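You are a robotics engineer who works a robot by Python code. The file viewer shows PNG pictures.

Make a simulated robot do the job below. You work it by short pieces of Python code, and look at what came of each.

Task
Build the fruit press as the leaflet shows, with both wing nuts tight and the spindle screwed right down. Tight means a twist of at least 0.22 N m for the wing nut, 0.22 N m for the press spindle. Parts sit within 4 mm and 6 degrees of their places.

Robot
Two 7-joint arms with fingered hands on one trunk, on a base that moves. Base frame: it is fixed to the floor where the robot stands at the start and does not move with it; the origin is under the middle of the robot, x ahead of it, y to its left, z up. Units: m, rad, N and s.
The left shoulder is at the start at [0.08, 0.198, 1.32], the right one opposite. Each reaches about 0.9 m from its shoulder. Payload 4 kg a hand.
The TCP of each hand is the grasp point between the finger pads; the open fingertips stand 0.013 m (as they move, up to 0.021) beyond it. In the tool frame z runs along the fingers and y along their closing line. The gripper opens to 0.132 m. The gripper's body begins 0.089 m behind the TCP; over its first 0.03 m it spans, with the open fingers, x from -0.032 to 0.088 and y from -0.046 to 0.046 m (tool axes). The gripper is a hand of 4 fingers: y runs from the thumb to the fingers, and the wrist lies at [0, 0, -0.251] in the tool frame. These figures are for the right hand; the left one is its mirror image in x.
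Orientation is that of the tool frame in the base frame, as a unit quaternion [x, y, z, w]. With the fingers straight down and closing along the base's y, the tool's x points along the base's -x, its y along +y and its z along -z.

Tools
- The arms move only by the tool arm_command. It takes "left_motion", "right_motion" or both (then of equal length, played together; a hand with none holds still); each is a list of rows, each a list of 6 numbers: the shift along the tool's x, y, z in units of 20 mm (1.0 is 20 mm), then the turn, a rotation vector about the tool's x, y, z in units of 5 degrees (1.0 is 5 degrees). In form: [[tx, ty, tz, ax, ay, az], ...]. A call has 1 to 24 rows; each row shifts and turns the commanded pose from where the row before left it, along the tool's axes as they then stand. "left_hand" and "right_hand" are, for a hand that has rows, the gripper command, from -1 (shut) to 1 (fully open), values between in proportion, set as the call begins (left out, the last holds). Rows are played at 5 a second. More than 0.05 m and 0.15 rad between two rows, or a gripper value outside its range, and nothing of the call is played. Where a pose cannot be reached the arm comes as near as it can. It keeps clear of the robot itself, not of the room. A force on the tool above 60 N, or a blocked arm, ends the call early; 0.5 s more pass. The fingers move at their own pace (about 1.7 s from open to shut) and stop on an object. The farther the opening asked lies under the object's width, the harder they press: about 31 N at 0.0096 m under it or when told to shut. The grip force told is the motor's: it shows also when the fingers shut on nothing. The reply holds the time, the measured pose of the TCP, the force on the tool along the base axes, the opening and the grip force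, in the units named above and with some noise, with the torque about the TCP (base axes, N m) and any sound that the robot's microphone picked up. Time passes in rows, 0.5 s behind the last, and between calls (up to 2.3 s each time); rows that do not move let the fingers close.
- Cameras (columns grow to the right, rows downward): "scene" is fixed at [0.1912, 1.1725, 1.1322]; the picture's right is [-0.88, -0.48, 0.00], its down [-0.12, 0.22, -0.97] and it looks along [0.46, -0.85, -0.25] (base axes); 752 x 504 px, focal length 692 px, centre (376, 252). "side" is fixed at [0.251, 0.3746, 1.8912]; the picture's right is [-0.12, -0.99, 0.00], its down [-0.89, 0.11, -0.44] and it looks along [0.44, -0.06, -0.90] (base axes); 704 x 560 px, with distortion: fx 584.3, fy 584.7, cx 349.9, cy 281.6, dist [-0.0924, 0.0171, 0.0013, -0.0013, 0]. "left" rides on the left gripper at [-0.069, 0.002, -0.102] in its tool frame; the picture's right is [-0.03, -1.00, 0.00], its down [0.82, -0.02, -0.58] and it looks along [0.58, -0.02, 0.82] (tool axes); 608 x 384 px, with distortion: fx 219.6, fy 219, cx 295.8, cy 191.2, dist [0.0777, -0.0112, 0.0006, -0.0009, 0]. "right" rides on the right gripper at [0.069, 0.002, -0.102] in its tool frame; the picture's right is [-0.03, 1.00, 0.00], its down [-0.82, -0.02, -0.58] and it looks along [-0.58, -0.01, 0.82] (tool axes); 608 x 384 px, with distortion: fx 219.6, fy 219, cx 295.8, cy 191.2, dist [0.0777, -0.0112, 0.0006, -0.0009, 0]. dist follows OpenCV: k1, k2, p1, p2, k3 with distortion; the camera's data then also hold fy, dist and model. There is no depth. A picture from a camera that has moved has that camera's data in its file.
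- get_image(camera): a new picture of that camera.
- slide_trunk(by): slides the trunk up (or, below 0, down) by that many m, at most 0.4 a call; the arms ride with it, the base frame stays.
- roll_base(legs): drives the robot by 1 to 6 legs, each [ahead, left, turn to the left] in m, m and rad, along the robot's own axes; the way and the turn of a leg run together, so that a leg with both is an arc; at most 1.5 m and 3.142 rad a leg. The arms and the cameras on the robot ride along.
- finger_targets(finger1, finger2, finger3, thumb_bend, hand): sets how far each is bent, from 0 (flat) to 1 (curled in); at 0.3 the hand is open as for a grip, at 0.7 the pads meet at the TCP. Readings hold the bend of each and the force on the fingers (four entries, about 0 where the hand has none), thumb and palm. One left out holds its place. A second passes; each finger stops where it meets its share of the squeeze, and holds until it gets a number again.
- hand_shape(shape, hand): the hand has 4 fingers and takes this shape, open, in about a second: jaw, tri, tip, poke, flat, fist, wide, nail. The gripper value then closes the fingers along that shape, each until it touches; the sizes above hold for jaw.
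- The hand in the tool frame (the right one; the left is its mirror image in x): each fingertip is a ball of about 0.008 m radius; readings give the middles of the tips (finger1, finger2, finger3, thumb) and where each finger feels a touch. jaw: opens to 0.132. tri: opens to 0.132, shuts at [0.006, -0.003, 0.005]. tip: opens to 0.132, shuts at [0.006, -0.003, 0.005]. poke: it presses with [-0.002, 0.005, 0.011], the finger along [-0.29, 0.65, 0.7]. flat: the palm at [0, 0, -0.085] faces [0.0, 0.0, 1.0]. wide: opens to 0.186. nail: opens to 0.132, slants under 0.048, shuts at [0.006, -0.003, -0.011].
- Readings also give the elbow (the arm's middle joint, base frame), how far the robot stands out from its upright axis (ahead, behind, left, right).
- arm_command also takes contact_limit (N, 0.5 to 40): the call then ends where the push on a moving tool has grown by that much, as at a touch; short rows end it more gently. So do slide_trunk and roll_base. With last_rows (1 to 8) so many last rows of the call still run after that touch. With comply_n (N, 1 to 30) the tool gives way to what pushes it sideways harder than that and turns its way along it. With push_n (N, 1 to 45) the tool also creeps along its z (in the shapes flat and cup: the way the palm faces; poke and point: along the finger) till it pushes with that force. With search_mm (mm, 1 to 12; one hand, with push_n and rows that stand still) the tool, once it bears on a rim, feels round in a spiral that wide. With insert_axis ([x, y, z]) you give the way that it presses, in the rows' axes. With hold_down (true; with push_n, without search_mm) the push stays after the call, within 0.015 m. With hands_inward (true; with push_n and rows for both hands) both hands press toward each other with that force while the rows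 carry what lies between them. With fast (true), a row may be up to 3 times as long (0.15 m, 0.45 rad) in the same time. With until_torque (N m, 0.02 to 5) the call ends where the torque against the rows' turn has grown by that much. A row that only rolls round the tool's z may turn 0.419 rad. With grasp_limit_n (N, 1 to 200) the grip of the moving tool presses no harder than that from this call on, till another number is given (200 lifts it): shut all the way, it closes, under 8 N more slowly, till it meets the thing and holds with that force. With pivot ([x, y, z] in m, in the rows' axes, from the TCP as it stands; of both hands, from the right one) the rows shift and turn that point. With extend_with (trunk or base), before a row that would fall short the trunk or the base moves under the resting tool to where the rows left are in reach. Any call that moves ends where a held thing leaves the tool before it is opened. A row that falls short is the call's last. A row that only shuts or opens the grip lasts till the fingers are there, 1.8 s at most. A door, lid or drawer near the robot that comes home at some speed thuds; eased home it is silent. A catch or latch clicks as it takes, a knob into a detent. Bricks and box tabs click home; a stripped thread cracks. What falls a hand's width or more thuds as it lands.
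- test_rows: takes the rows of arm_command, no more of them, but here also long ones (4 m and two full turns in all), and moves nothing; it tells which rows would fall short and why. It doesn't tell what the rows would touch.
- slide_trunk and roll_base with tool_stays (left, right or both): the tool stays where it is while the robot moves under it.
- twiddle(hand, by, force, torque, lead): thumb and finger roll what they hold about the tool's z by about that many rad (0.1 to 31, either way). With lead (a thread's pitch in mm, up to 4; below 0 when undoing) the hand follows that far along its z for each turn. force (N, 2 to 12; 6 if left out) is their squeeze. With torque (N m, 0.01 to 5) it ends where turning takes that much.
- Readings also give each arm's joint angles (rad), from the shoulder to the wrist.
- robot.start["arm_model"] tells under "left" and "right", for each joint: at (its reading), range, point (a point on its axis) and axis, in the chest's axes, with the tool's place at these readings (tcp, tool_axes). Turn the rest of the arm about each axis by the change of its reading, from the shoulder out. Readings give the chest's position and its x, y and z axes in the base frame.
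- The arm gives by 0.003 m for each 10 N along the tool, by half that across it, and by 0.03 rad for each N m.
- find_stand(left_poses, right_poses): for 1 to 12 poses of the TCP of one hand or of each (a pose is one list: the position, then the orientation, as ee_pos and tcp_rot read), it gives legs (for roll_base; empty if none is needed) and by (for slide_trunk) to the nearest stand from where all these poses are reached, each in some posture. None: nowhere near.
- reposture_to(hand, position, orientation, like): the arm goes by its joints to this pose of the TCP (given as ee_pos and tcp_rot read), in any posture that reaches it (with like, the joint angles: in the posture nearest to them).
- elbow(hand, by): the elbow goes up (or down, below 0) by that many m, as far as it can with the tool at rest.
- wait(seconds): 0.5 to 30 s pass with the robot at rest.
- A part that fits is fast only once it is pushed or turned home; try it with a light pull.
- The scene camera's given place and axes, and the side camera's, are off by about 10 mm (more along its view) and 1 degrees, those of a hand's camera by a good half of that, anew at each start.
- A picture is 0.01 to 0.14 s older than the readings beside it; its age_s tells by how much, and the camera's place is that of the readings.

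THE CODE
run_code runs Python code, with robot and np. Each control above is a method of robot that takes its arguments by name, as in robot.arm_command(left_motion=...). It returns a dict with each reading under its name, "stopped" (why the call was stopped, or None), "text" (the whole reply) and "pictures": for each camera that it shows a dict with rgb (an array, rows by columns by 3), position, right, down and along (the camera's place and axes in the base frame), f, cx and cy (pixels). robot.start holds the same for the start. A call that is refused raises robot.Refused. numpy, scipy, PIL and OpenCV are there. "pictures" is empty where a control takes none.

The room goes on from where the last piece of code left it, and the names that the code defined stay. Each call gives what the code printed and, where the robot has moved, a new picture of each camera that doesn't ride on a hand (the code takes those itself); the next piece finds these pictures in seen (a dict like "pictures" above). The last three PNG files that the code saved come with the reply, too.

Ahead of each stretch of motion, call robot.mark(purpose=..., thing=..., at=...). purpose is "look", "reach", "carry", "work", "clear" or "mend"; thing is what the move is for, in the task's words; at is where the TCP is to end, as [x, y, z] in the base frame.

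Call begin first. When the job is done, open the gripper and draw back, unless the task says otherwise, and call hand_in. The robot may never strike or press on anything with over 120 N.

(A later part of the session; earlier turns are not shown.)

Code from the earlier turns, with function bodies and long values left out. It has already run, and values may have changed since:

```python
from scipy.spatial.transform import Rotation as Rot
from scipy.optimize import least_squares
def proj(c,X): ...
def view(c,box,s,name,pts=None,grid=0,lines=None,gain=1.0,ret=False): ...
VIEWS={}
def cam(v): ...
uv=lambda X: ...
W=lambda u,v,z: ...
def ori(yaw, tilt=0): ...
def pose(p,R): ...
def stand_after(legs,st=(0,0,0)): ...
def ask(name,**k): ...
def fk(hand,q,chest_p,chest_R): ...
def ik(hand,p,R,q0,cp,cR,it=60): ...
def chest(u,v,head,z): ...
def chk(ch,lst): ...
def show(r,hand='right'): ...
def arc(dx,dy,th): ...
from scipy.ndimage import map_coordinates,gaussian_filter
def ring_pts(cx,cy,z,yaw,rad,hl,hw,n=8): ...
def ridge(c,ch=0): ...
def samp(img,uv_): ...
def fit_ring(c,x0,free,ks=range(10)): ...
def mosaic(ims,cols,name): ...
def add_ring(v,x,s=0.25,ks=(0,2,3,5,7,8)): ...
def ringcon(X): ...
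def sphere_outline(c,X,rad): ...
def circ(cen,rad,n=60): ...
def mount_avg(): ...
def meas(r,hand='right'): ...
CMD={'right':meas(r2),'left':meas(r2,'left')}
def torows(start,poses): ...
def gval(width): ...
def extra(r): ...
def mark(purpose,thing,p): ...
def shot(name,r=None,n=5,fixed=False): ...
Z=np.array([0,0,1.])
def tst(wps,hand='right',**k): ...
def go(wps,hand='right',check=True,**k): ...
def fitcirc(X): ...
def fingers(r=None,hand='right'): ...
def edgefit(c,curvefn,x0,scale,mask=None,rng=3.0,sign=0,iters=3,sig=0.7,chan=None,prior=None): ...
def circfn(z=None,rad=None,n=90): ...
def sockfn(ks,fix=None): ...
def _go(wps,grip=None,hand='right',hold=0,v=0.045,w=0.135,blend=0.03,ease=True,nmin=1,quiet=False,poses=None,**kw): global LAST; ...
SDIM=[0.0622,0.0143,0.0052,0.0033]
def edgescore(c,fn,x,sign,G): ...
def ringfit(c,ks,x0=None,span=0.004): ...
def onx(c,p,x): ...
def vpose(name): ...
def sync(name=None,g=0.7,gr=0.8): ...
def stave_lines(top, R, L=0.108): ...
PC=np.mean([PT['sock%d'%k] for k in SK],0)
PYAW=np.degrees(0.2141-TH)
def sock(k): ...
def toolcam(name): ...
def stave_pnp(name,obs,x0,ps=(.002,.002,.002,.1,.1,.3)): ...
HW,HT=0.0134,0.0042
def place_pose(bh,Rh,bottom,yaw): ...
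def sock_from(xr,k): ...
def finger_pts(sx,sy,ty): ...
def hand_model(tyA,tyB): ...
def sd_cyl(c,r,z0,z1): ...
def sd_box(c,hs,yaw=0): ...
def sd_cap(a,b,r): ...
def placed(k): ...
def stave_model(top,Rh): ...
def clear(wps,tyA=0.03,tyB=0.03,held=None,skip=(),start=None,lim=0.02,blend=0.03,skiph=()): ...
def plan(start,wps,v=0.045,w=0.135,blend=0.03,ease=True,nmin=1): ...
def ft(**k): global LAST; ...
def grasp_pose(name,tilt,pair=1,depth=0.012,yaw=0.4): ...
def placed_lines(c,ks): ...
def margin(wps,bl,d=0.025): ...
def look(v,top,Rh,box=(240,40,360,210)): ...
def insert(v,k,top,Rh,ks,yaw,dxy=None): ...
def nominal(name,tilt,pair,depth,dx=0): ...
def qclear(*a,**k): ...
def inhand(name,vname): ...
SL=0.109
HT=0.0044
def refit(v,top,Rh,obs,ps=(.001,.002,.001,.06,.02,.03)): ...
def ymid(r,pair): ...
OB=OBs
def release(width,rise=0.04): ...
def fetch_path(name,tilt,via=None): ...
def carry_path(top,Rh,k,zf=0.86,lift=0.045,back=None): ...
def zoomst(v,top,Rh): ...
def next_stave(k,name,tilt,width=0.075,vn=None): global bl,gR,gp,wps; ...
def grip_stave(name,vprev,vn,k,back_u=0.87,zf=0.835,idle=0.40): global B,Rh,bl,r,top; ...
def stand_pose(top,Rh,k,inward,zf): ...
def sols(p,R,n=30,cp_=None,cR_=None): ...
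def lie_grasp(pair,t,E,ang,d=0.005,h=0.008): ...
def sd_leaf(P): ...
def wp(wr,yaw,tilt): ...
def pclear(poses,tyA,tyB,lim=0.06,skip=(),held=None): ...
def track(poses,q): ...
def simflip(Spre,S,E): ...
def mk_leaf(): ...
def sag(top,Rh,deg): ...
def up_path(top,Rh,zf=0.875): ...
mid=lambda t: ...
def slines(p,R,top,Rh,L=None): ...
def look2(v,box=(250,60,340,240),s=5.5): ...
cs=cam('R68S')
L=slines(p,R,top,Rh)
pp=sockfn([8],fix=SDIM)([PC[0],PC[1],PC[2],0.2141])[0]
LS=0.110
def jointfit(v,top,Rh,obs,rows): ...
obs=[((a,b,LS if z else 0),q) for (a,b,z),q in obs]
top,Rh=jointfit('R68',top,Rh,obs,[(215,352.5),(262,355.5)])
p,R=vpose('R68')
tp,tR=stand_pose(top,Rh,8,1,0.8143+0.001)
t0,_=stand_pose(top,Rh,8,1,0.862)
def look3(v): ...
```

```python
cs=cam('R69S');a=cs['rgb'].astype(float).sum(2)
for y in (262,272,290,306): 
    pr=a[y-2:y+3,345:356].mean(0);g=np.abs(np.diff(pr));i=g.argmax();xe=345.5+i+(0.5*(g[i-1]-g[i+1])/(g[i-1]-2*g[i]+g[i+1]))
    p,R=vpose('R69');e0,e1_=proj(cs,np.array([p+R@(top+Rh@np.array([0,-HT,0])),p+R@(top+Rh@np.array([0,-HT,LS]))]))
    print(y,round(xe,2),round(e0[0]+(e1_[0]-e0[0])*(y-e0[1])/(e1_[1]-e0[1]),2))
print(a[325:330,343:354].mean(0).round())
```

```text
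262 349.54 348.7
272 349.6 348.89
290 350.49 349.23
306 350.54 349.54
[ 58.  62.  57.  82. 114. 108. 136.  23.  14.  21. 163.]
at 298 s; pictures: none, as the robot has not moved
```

```python
rad=(sock(8)-PC)*[1,1,0];rad/=np.linalg.norm(rad);tan=np.cross(Z,rad)
p0,R0c=CMD['right'];d=0.0009*rad-0.0011*tan
r=go([(p0+d-0.004*Z,R0c),(p0+d-0.0142*Z,R0c)],v=0.002,ease=False,blend=0.001,contact_limit=2);fingers()
shot('R70',fixed=True);look3('R70')
```

```text
t 301.9 stop None uvz [0.7104 0.2466 0.9022] F [-0.8, 0.5, -0.4] T [-0.02, 0.0, 0.01] w 0.0089 g 12.0 q [-0.253, 0.042, 0.794, 1.082, 0.379, -1.983, -0.222]
  err mm [ 0.2  1.4 -1.3] deg [-0.17  0.36  0.11] {"right joints allow a turn about the tool's z of": [3.142, -2.793]}
  bend [0.71, 0.64, 0.63, 0.71] forces [0.1, 10.8, 10.7, 0.0, 0.0, 0.0] tips [[0.0177, 0.0054, 0.0043], [-0.0181, 0.019, 0.0052], [-0.0174, -0.0196, 0.0055], [0.0184, -0.0056, 0.0037]] touch [None, [-0.0184, 0.0137, 0.0054], [-0.0175, -0.015, 0.0047], None]
foot [0.7326 0.2524 0.7989] top [0.7332 0.2526 0.9089] sock [0.7316 0.253  0.8063]
at 305 s; pictures: scene, side, a.png
```

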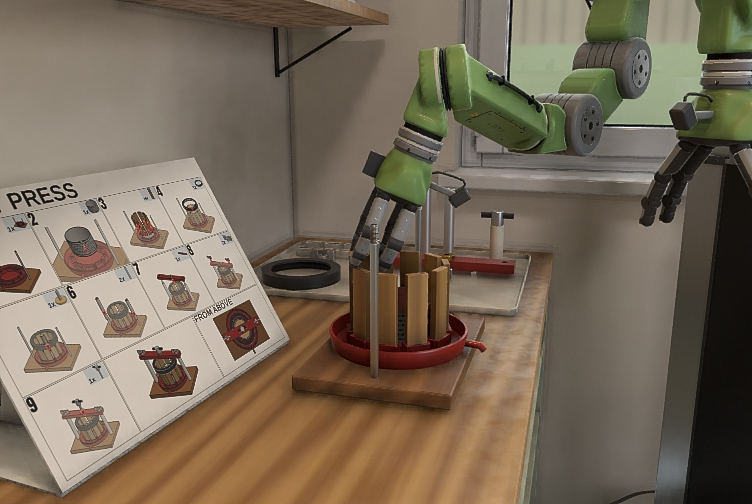

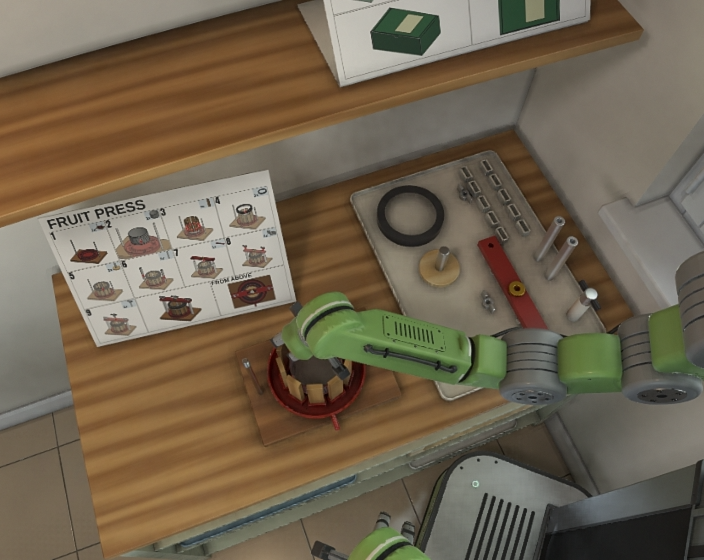

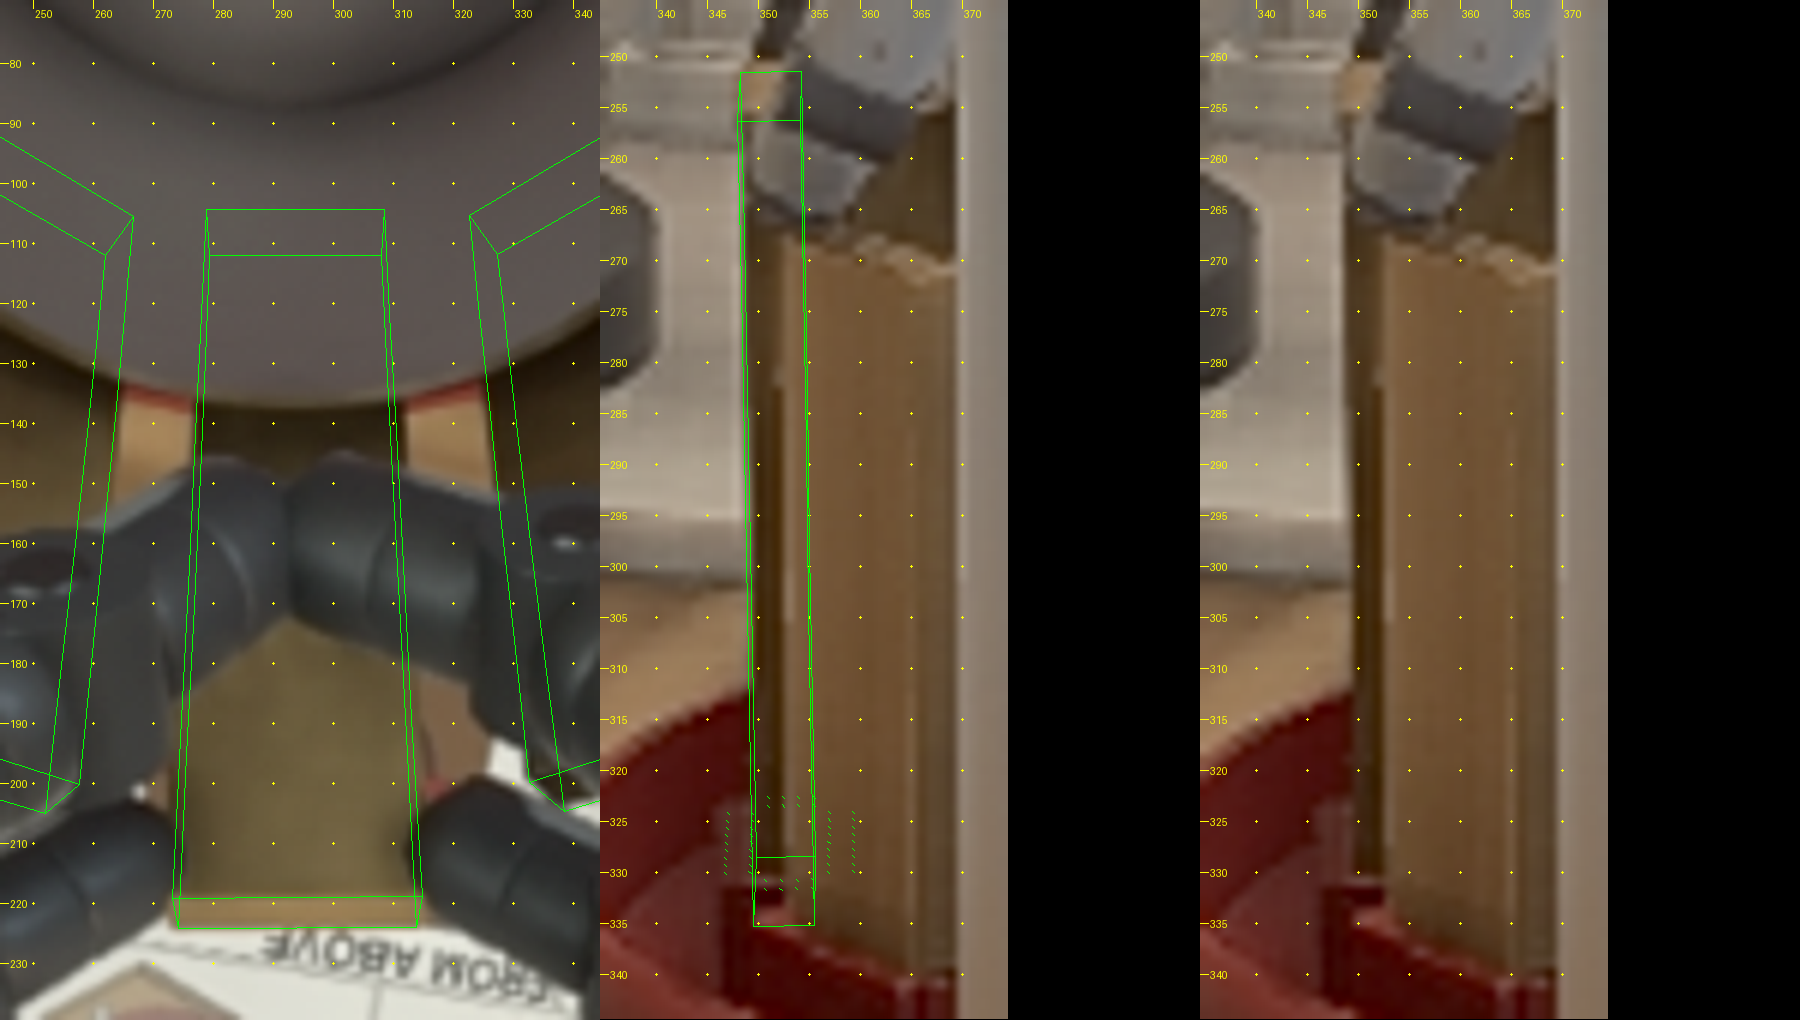

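```python
p0,R0c=CMD['right'];mark('clear','stave',p0+0.02*Z)
r=_go(None,poses=[(p0+0.003*Z,R0c),(p0+0.004*Z,R0c),(p0+0.005*Z,R0c)],grip=gval(0.031),grasp_limit_n=24);fingers();print(r['text'][-300:])
placed(8)
shot('R71',fixed=True);c=cam('R71');cs=cam('R71S')
SLs=[l for k in range(10) for l in stave_lines(np.r_[sock(k)[:2],0.898],ori(PYAW+36*k),0.092)]
mosaic([view(c,(200,90,390,250),5,None,ret=True,lines=[proj(c,l) for l in SLs],gain=1.3),view(cs,(335,235,465,365),6.2,None,ret=True,gain=1.3)],2,'a.png')
```

```text
t 306.8 stop None uvz [0.7107 0.2458 0.908 ] F [0.7, -1.1, 0.2] T [0.01, 0.03, 0.01] w 0.032 g 0.0 q [-0.253, 0.04, 0.806, 1.084, 0.387, -2.0, -0.216]
  err mm [ 0.5  0.6 -0.5] deg [-0.17  0.36  0.11] {"right joints allow a turn about the tool's z of": [3.142, -2.793]}
  bend [0.61, 0.6, 0.6, 0.61] forces [0.0, 0.0, 0.0, 0.1, 0.0, 0.0] tips [[0.0182, 0.0239, 0.0049], [-0.0183, 0.0239, 0.0049], [-0.0183, -0.024, 0.0046], [0.0176, -0.024, 0.0048]] touch None
about the tool's z of: [3.142, -2.793]
trunk travel left (down, up): [-0.732, 0.108]
robot x, y, heading: [0.2229, -0.0629, 1.053]
stands out: [0.651, 0.275, 0.275, 0.28]
chest position: [0.222, -0.0604, 1.3187]
chest axes: [[0.4965, 0.868, -0.0016], [-0.868, 0.4965, -0.0003], [0.0005, 0.0015, 1.0]]
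at 307 s; pictures: scene, side, a.png
```

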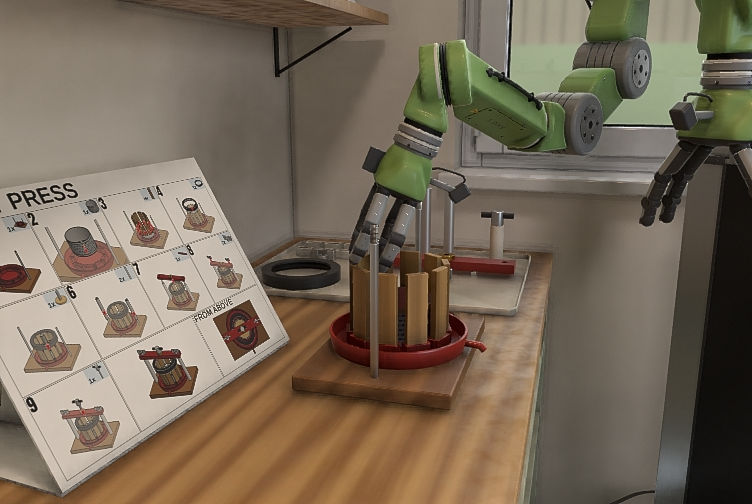

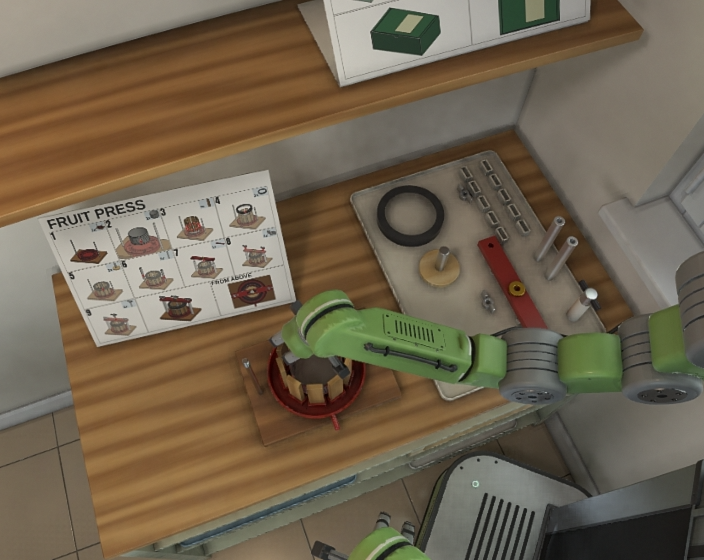

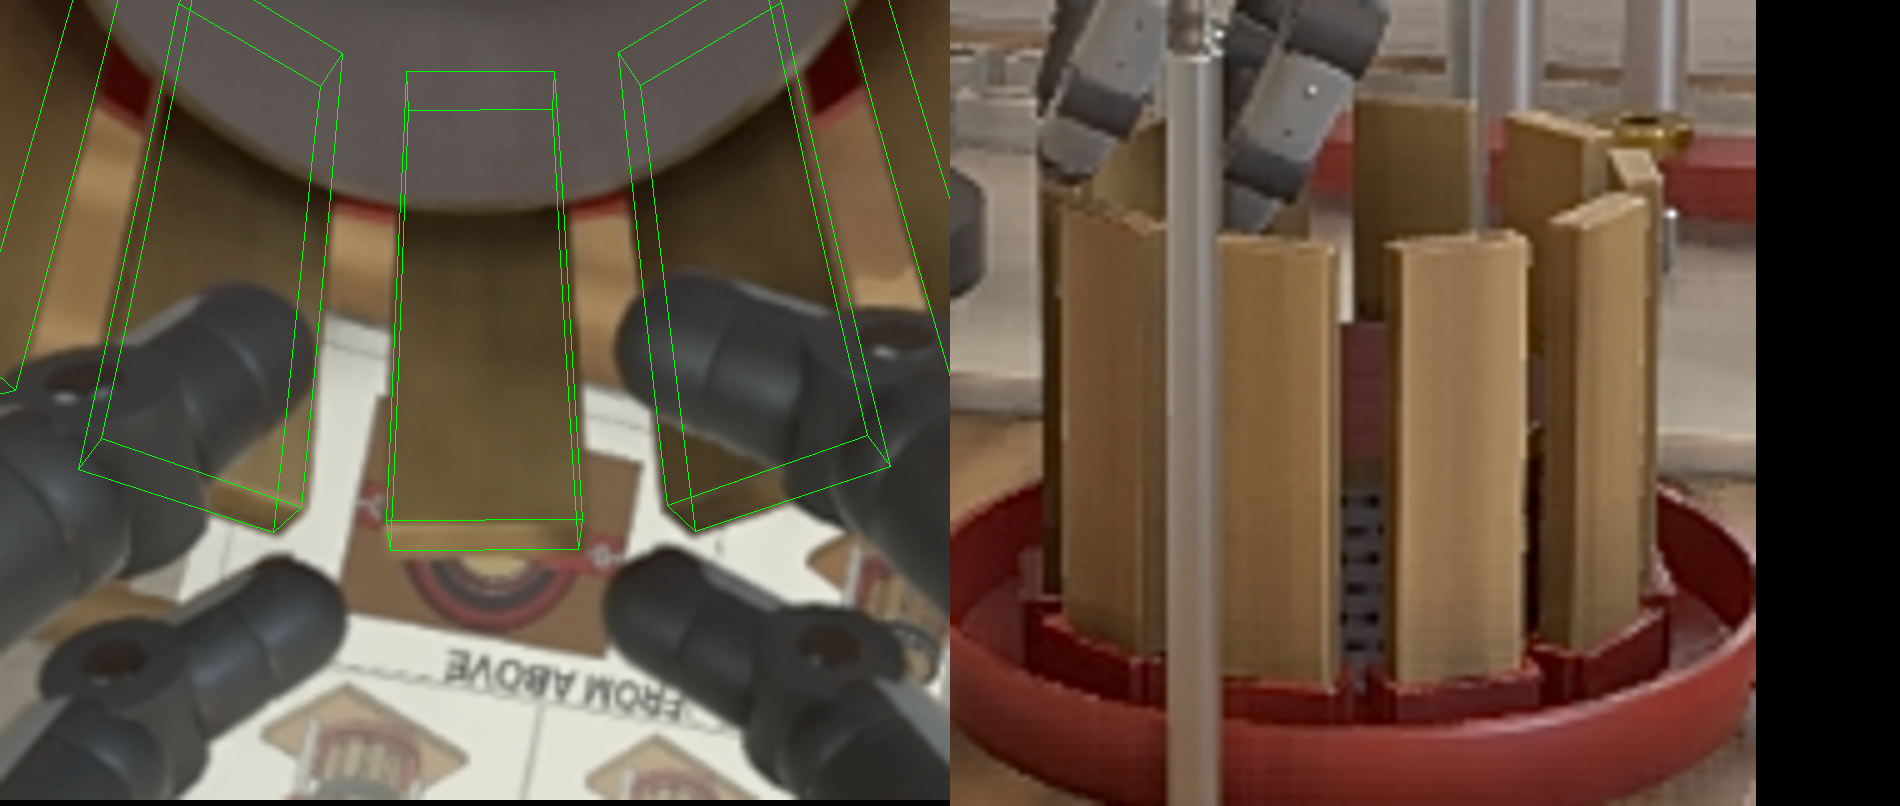

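```python
H0=W(0.944,-0.085,0.787);cand=[]
for n,(kind,cd,*_) in VIEWS.items():
    if kind!='right': continue
    c=cam(n);d=H0-c['position']
    if d@c['along']<0.05: continue
    pp=proj(c,circ(H0,0.072));ins=((pp[:,0]>0)&(pp[:,0]<608)&(pp[:,1]>0)&(pp[:,1]<384)).mean()
    if ins>0.5: cand.append((round(np.linalg.norm(d),3),n,round(ins,2),proj(c,H0)[0].round()))
cand.sort();print(cand)
ims=[]
for d_,n,ins,m in cand[:8]:
    c=cam(n);m=m.astype(int);h=int(0.1/d_*220)+10
    ims.append(view(c,(m[0]-h,m[1]-h,m[0]+h,m[1]+h),450/(2*h),None,ret=True,gain=1.6).resize((450,450)))
mosaic(ims,4,'a.png')
mosaic([view(cam('F1D'),(365,170,460,265),8,None,ret=True,gain=1.8,grid=10),view(cam('F1S'),(250,240,350,310),9,None,ret=True,gain=2.0,grid=10)],2,'b.png')
view(cam('F1S'),(0,170,300,480),4.5,'c.png',gain=1.2)
```

```text
[(np.float64(0.25), 'R45', np.float64(0.67), array([515., 117.])), (np.float64(0.25), 'R46', np.float64(0.68), array([514., 118.])), (np.float64(0.264), 'R37', np.float64(0.78), array([492., 137.])), (np.float64(0.264), 'R38', np.float64(0.78), array([493., 137.])), (np.float64(0.289), 'R48', np.float64(0.52), array([608., 105.])), (np.float64(0.29), 'R49', np.float64(0.52), array([607., 106.])), (np.float64(0.293), 'R32', np.float64(1.0), array([457., 172.])), (np.float64(0.294), 'R33', np.float64(1.0), array([456., 173.])), (np.float64(0.303), 'R36', np.float64(1.0), array([442.,  95.])), (np.float64(0.308), 'R41', np.float64(0.67), array([549., 165.])), (np.float64(0.308), 'R42', np.float64(0.67), array([549., 164.])), (np.float64(0.312), 'R13', np.float64(1.0), array([448., 233.])), (np.float64(0.313), 'R12', np.float64(1.0), array([446., 232.])), (np.float64(0.336), 'R21', np.float64(1.0), array([510., 222.])), (np.float64(0.336), 'R22', np.float64(1.0),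 array([510., 222.])), (np.float64(0.336), 'R23', np.float64(1.0), array([510., 222.])), (np.float64(0.336), 'R24', np.float64(1.0), array([509., 222.])), (np.float64(0.348), 'R4', np.float64(1.0), array([187., 329.])), (np.float64(0.357), 'R11', np.float64(1.0), array([418., 216.])), (np.float64(0.402), 'R5', np.float64(1.0), array([179., 347.])), (np.float64(0.402), 'R6', np.float64(1.0), array([179., 348.])), (np.float64(0.48), 'R3', np.float64(1.0), array([166., 270.])), (np.float64(0.504), 'R35', np.float64(1.0), array([164., 231.])), (np.float64(0.513), 'R14', np.float64(1.0), array([162., 262.])), (np.float64(0.518), 'R68', np.float64(0.58), array([ 21., 132.])), (np.float64(0.529), 'R34', np.float64(1.0), array([176., 196.])), (np.float64(0.571), 'R50', np.float64(1.0), array([286., 257.])), (np.float64(0.579), 'R40', np.float64(1.0), array([100., 218.])), (np.float64(0.598), 'R39', np.float64(1.0), array([111., 186.])), (np.float64(0.62), 'R2', np.float64(0.6), array([ 21., 236.])), (np.float64(0.675), 'R1', np.float64(1.0), array([111., 289.])), (np.float64(0.779), 'R0', np.float64(1.0), array([367., 334.]))]
at 307 s; pictures: a.png, b.png, c.png
```

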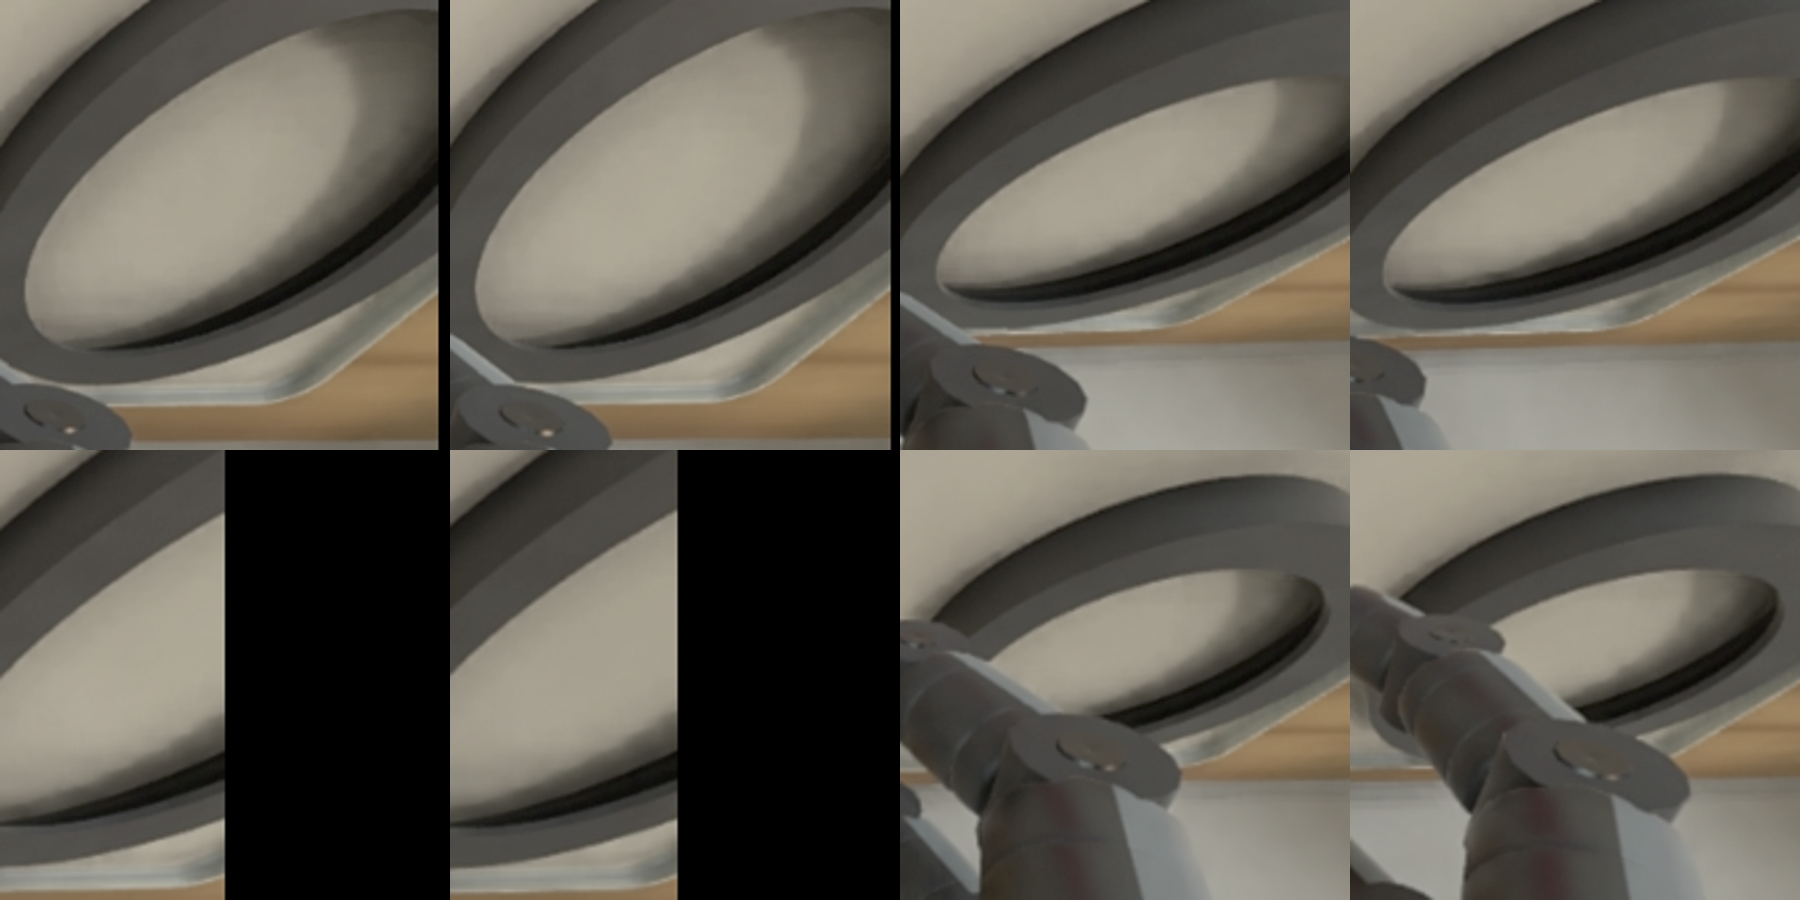

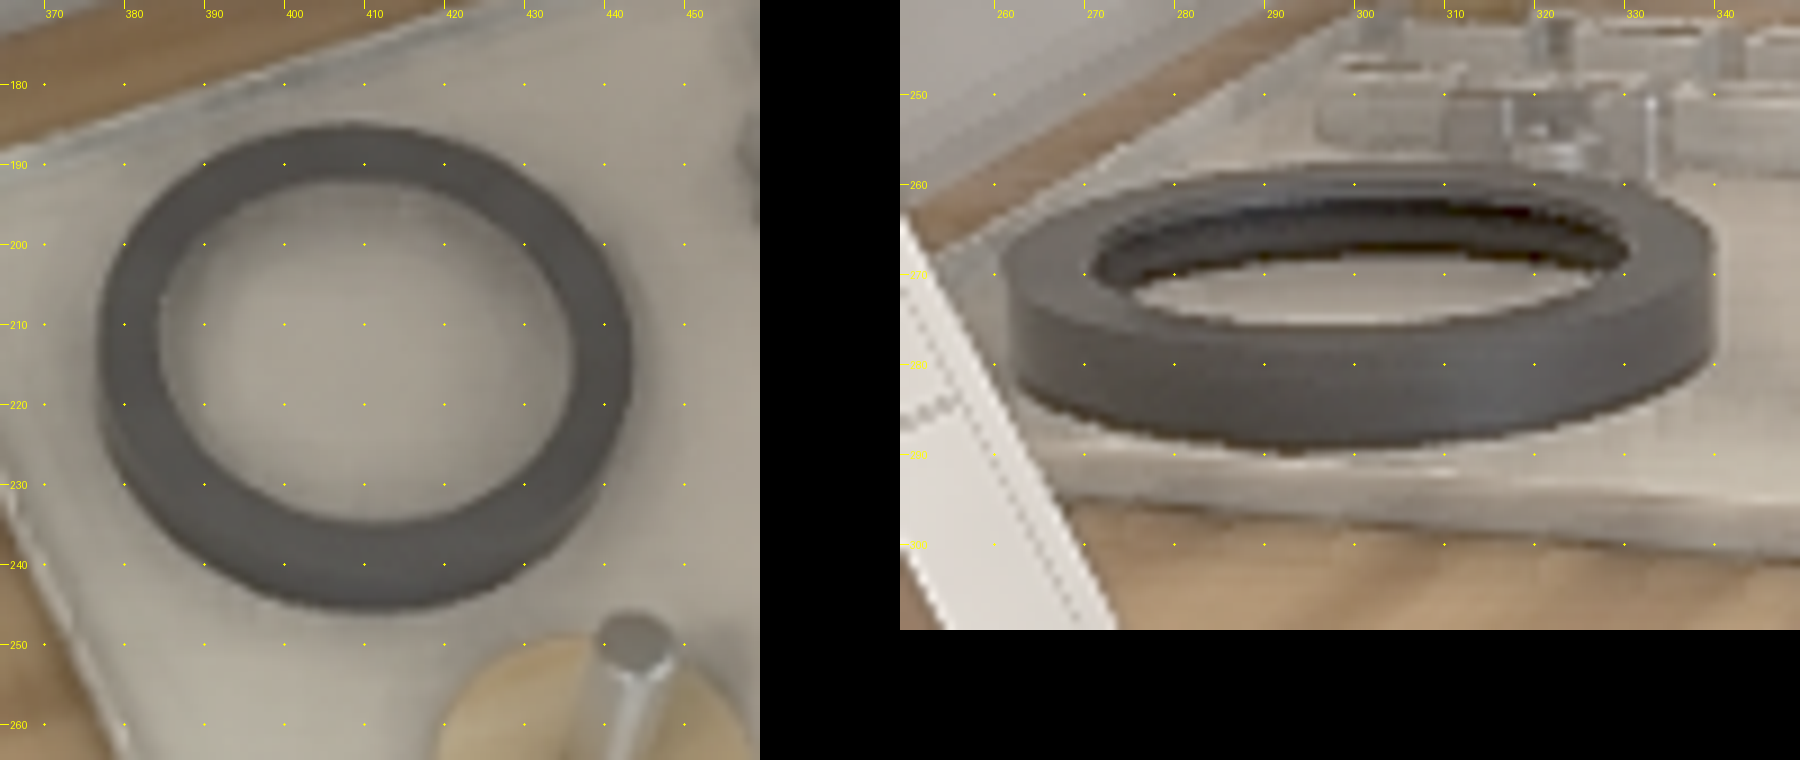

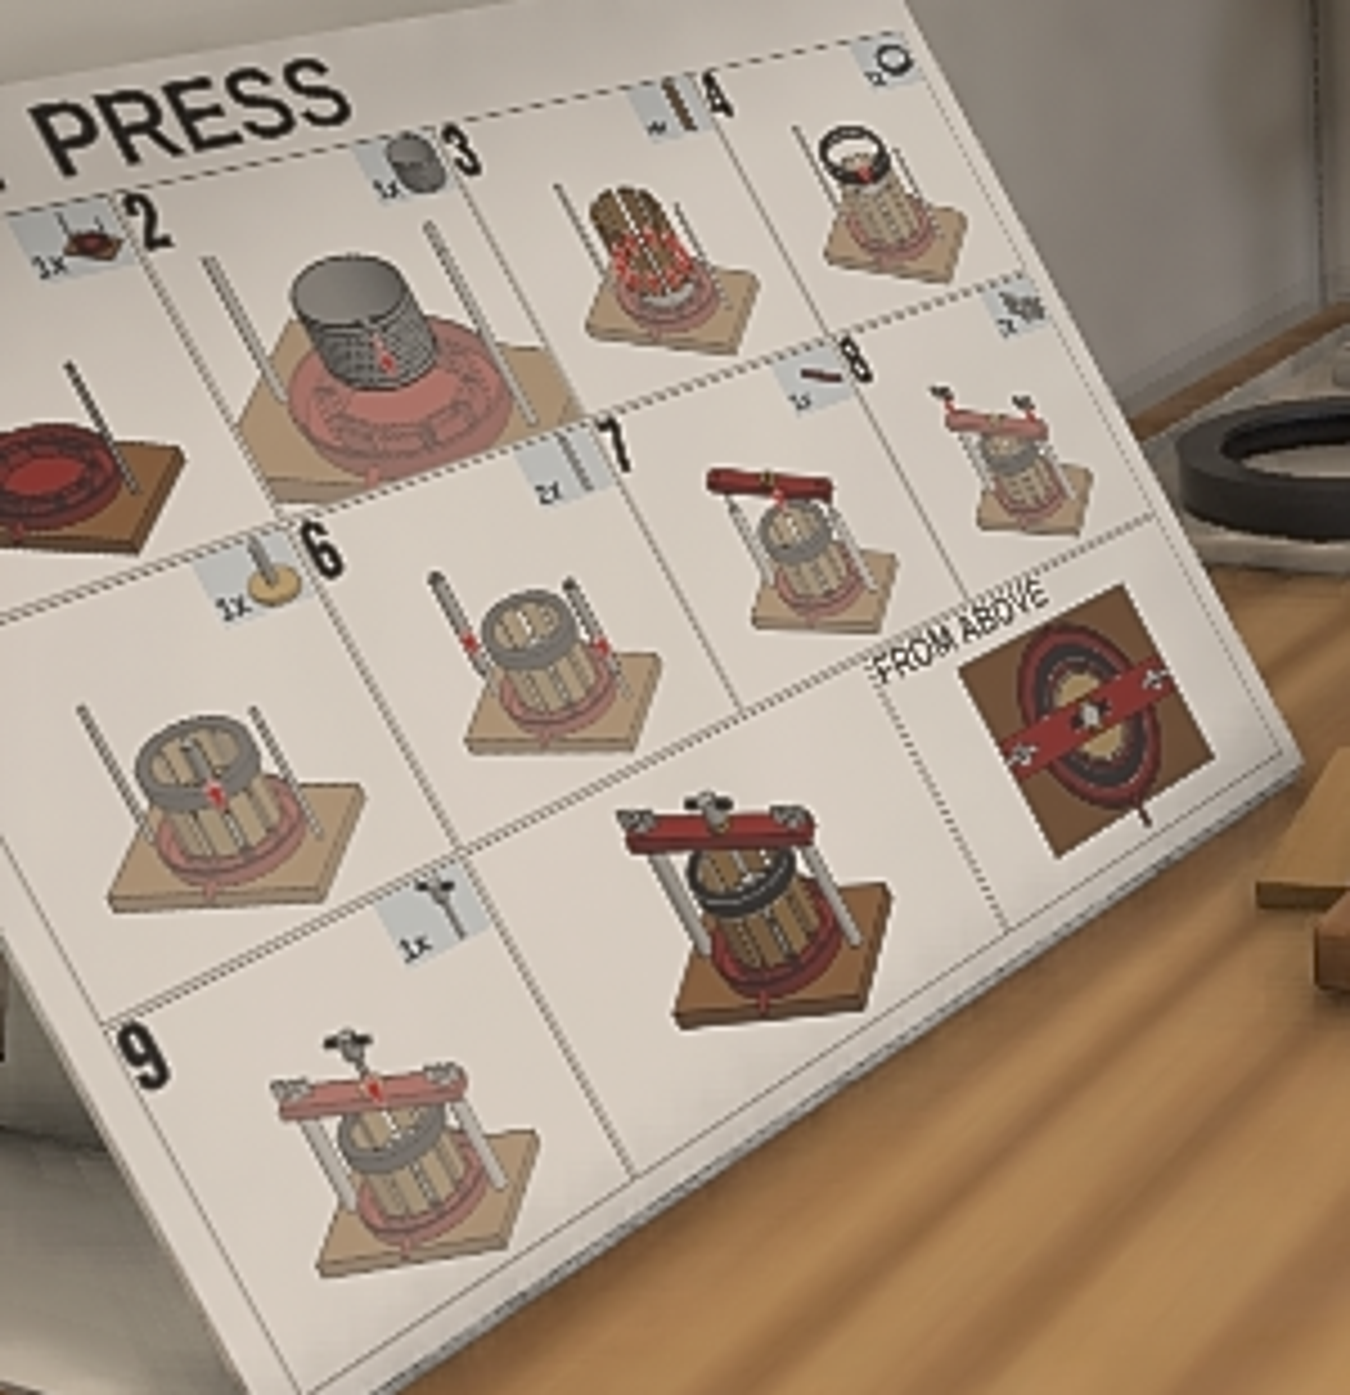

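```python
def edge_pts(c,P3,T3,rng=3.0,sign=0,sig=0.7,thr=4):
    a=gaussian_filter(c['rgb'].astype(np.float32).sum(2)/3,sig)
    p=proj(c,P3);t=proj(c,P3+1e-4*T3)-p;t/=np.linalg.norm(t,axis=1)[:,None];n=np.c_[t[:,1],-t[:,0]]
    s_=np.arange(-rng,rng+.01,0.1);q=p[:,None]+s_[None,:,None]*n[:,None]
    f=lambda d:map_coordinates(a,[(q+d*n[:,None])[...,1],(q+d*n[:,None])[...,0]],order=1,mode='nearest')
    dv=f(.5)-f(-.5);sc=np.abs(dv) if sign==0 else sign*dv;k=sc.argmax(1)
    ok=(k>0)&(k<len(s_)-1)&(sc.max(1)>thr)&(p[:,0]>4)&(p[:,1]>4)&(p[:,0]<a.shape[1]-5)&(p[:,1]<a.shape[0]-5)
    return p+s_[k][:,None]*n,n,ok
def multifit(model,x0,scale,items,iters=4,rng=4.0,prior=0.02):
    # items: (view, fn(x,c)->(P3,T3), weight)
    x=np.array(x0,float);scale=np.array(scale,float)
    for it in range(iters):
        data=[]
        for v,fn,w_ in items:
            c=cam(v);g=fn(x,c);P3,T3=g(x);e,n,ok=edge_pts(c,P3,T3,rng);data.append((c,g,e,n,ok,w_))
        xx=x.copy()
        def res(y): return np.concatenate([w_*((proj(c,g(xx+y*scale)[0])-e)*n).sum(1)[ok] for c,g,e,n,ok,w_ in data]+[(xx+y*scale-x0)/scale*prior])
        so=least_squares(res,np.zeros(len(x)),loss='cauchy',f_scale=0.5);x=xx+so.x*scale;rng=max(1.5,rng*0.65)
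    print([(v,int(ok.sum()),round(float(np.median(np.abs(((proj(c,g(x)[0])-e)*n).sum(1)[ok]))),2) if ok.any() else None) for (v,_,_),(c,g,e,n,ok,w_) in zip(items,data)])
    return x
def arcfn(ir,iz,side,half=60,n=40):
    def mk(x,c):
        d=c['position'][:2]-x[:2];a0=np.arctan2(d[1],d[0])+(0 if side=='near' else np.pi);t=a0+np.radians(np.linspace(-half,half,n))
        def g(y):
            rr=y[ir] if isinstance(ir,int) else ir;zz=y[iz] if isinstance(iz,int) else iz
            return np.c_[y[0]+rr*np.cos(t),y[1]+rr*np.sin(t),np.full(n,zz)],np.c_[-np.sin(t),np.cos(t),0*t]
        return g
    return mk
# x: cx,cy,ri,ro,ztop,zbot
x0=np.r_[H0[:2],0.057,0.075,0.787,0.767]
it_fixed=[('F1D',arcfn(2,4,'near',180,80),1),('F1D',arcfn(3,4,'far',80),1),('F1D',arcfn(3,5,'near',70),1),('F1S',arcfn(2,4,'near',60),1),('F1S',arcfn(3,4,'far',85),1),('F1S',arcfn(3,5,'near',80),1)]
xh=multifit(None,x0,[.002]*6,it_fixed);print(uv(np.r_[xh[:2],0]).round(4),xh[2:].round(4))
it_hand=[(v,f,0.5) for v in ('R45','R37','R36','R41','R11','R21') for f in (arcfn(2,4,'near',80),arcfn(3,4,'far',60),arcfn(3,5,'near',60))]
xh2=multifit(None,xh,[.002]*6,it_hand,rng=5);print(uv(np.r_[xh2[:2],0]).round(4),xh2[2:].round(4))
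cs=cam('F1S');HL=lambda x:[circ(np.r_[x[:2],z],rr) for rr,z in ((x[2],x[4]),(x[3],x[4]),(x[3],x[5]))]
mosaic([view(cs,(250,240,350,310),9,None,ret=True,gain=2.0,lines=[proj(cs,l) for l in HL(xh)]),view(cam('R36'),(340,20,560,170),4.2,None,ret=True,gain=2.0,lines=[proj(cam('R36'),l) for l in HL(xh2)]),view(cam('R37'),(400,40,608,220),4.2,None,ret=True,gain=2.0,lines=[proj(cam('R37'),l) for l in HL(xh2)+[circ(np.r_[xh2[:2],xh2[5]],0.070)]])],2,'b.png')
```

```text
[('F1D', 80, 0.2), ('F1D', 40, 0.2), ('F1D', 40, 0.15), ('F1S', 37, 0.2), ('F1S', 40, 0.2), ('F1S', 37, 0.2)]
[ 0.9451 -0.0841  0.    ] [0.0571 0.0755 0.7863 0.7652]
[('R45', 34, 0.1), ('R45', 26, 0.29), ('R45', 26, 0.15), ('R37', 34, 0.59), ('R37', 36, 0.2), ('R37', 38, 0.51), ('R36', 36, 0.39), ('R36', 40, 0.3), ('R36', 24, 0.69), ('R41', 32, 0.49), ('R41', 23, 0.3), ('R41', 38, 0.31), ('R11', 16, 0.65), ('R11', 12, 1.0), ('R11', 26, 0.51), ('R21', 20, 0.25), ('R21', 30, 0.3), ('R21', 25, 0.29)]
[ 0.9457 -0.084   0.    ] [0.0579 0.0756 0.7861 0.7643]
at 307 s; pictures: b.png
```

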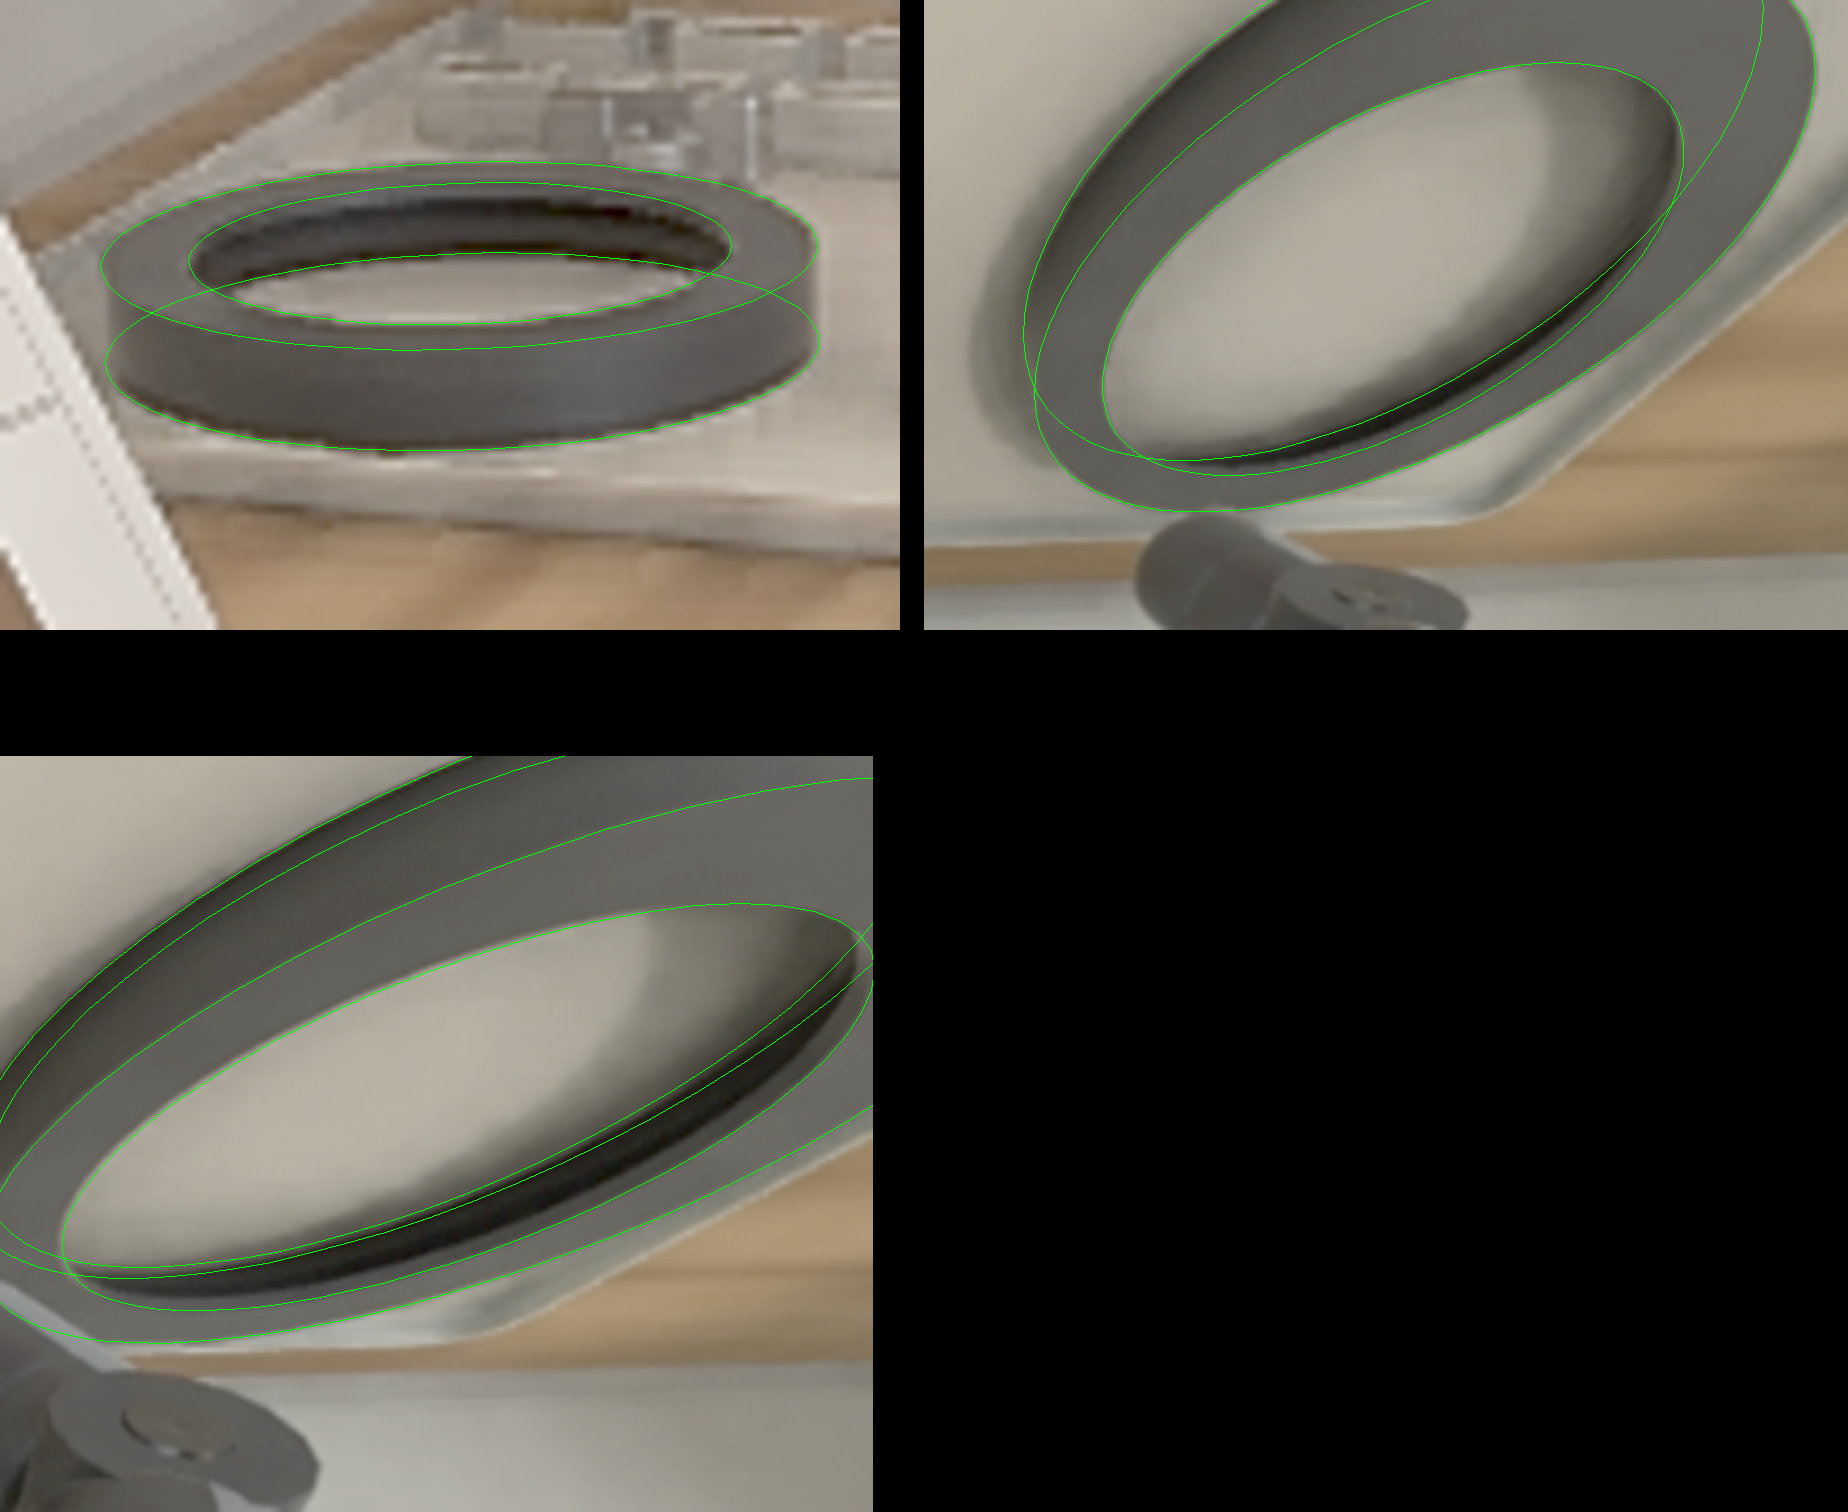

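```python
HC=np.r_[(xh[:2]+xh2[:2])/2,0.786];HRO,HRI,HH=0.0753,0.0575,0.021
for n in list(OB):
    if n in ('hoop',): continue
OB.pop('hoop');q=uv(HC)
def sd_ring(c,ri,ro,z0,z1):
    def f(P):
        rr=np.hypot(P[:,0]-c[0],P[:,1]-c[1]);d=np.c_[np.abs(rr-(ri+ro)/2)-(ro-ri)/2,np.abs(P[:,2]-(z0+z1)/2)-(z1-z0)/2]
        return np.linalg.norm(np.maximum(d,0),axis=1)+np.minimum(d.max(1),0)
    return f
OB['hoop']=sd_ring(q,HRI,HRO,0.765,0.786)
OB['tray']=sd_ring((0,0),0,0,0,0)
OB['trayL']=sd_box((0.79,0.02,0.766),(0.26,0.004,0.008),0);OB['trayB']=sd_box((1.045,-0.17,0.766),(0.004,0.19,0.008),0);OB['trayF']=sd_box((0.79,-0.17,0.7625),(0.255,0.19,0.0025),0);OB.pop('tray')
sync('R71',.5,.6);p0,R0c=CMD['right']
HY=35;Rg=ori(HY)
A=[(p0+0.04*Z,R0c),(W(0.80,0.17,0.935),ori(25,10)),(W(0.90,0.0,0.90),Rg),(np.r_[HC[:2],0.86],Rg),(np.r_[HC[:2],0.82],Rg)];blA=[0.02,0.06,0.05,0.02]
ps=plan(CMD['right'],A,v=0.004,w=0.03,blend=blA)
print(pclear(ps[:12],0.035,0.035,lim=0.03));print(pclear(ps[8:],0.074,0.074,lim=0.04));print(tst(A+[(np.r_[HC[:2],0.772],Rg)],blend=blA+[0.001]))
print(pclear([(np.r_[HC[:2],z],Rg) for z in (0.82,0.80,0.778)],0.10,0.10,lim=0.03),pclear([(np.r_[HC[:2],z],Rg) for z in (0.82,0.80,0.778)],0.088,0.088,lim=0.03))
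```

```text
[(6.1, 's6', 'fingerA-1', 0.0), (6.5, 's9', 'fingerB+1', 0.0), (7.2, 's7', 'fingerB-1', 0.0), (9.6, 's0', 'fingerA+1', 0.0), (17.2, 's8', 'fingerB+1', 0.0), (23.6, 's1', 'fingerA+1', 0.0), (23.7, 's5', 'fingerA-1', 0.0)]
[(21.0, 'hoop', 'fingerB+1', 1.0), (21.7, 's8', 'fingerA+1', 0.22), (21.8, 's7', 'fingerA+1', 0.25), (23.0, 's0', 'fingerA+1', 0.0), (25.7, 's9', 'fingerA+1', 0.14), (27.1, 's6', 'fingerA-1', 0.0), (27.3, 'rodL', 'fingerA+1', 0.0), (33.2, 'shelf', 'wrist', 0.5), (35.6, 's1', 'fingerA+1', 0.0), (39.2, 'nut2', 'fingerA-1', 1.0)]
None
[(-0.2, 'trayL', 'fingerB+1', 1.0), (0.0, 'trayF', 'fingerA+1', 1.0), (5.0, 'table', 'fingerA+1', 1.0), (11.5, 'hoop', 'fingerA+1', 1.0), (14.3, 'nut2', 'fingerA-1', 1.0), (15.5, 'trayB', 'fingerB-1', 1.0)] [(0.0, 'trayF', 'fingerA+1', 1.0), (1.6, 'hoop', 'fingerB-1', 1.0), (5.0, 'table', 'fingerA+1', 1.0), (9.6, 'trayL', 'fingerB+1', 1.0), (21.7, 'nut2', 'fingerA-1', 1.0), (22.4, 'trayB', 'fingerB-1', 1.0)]
at 307 s; pictures: scene, side
```

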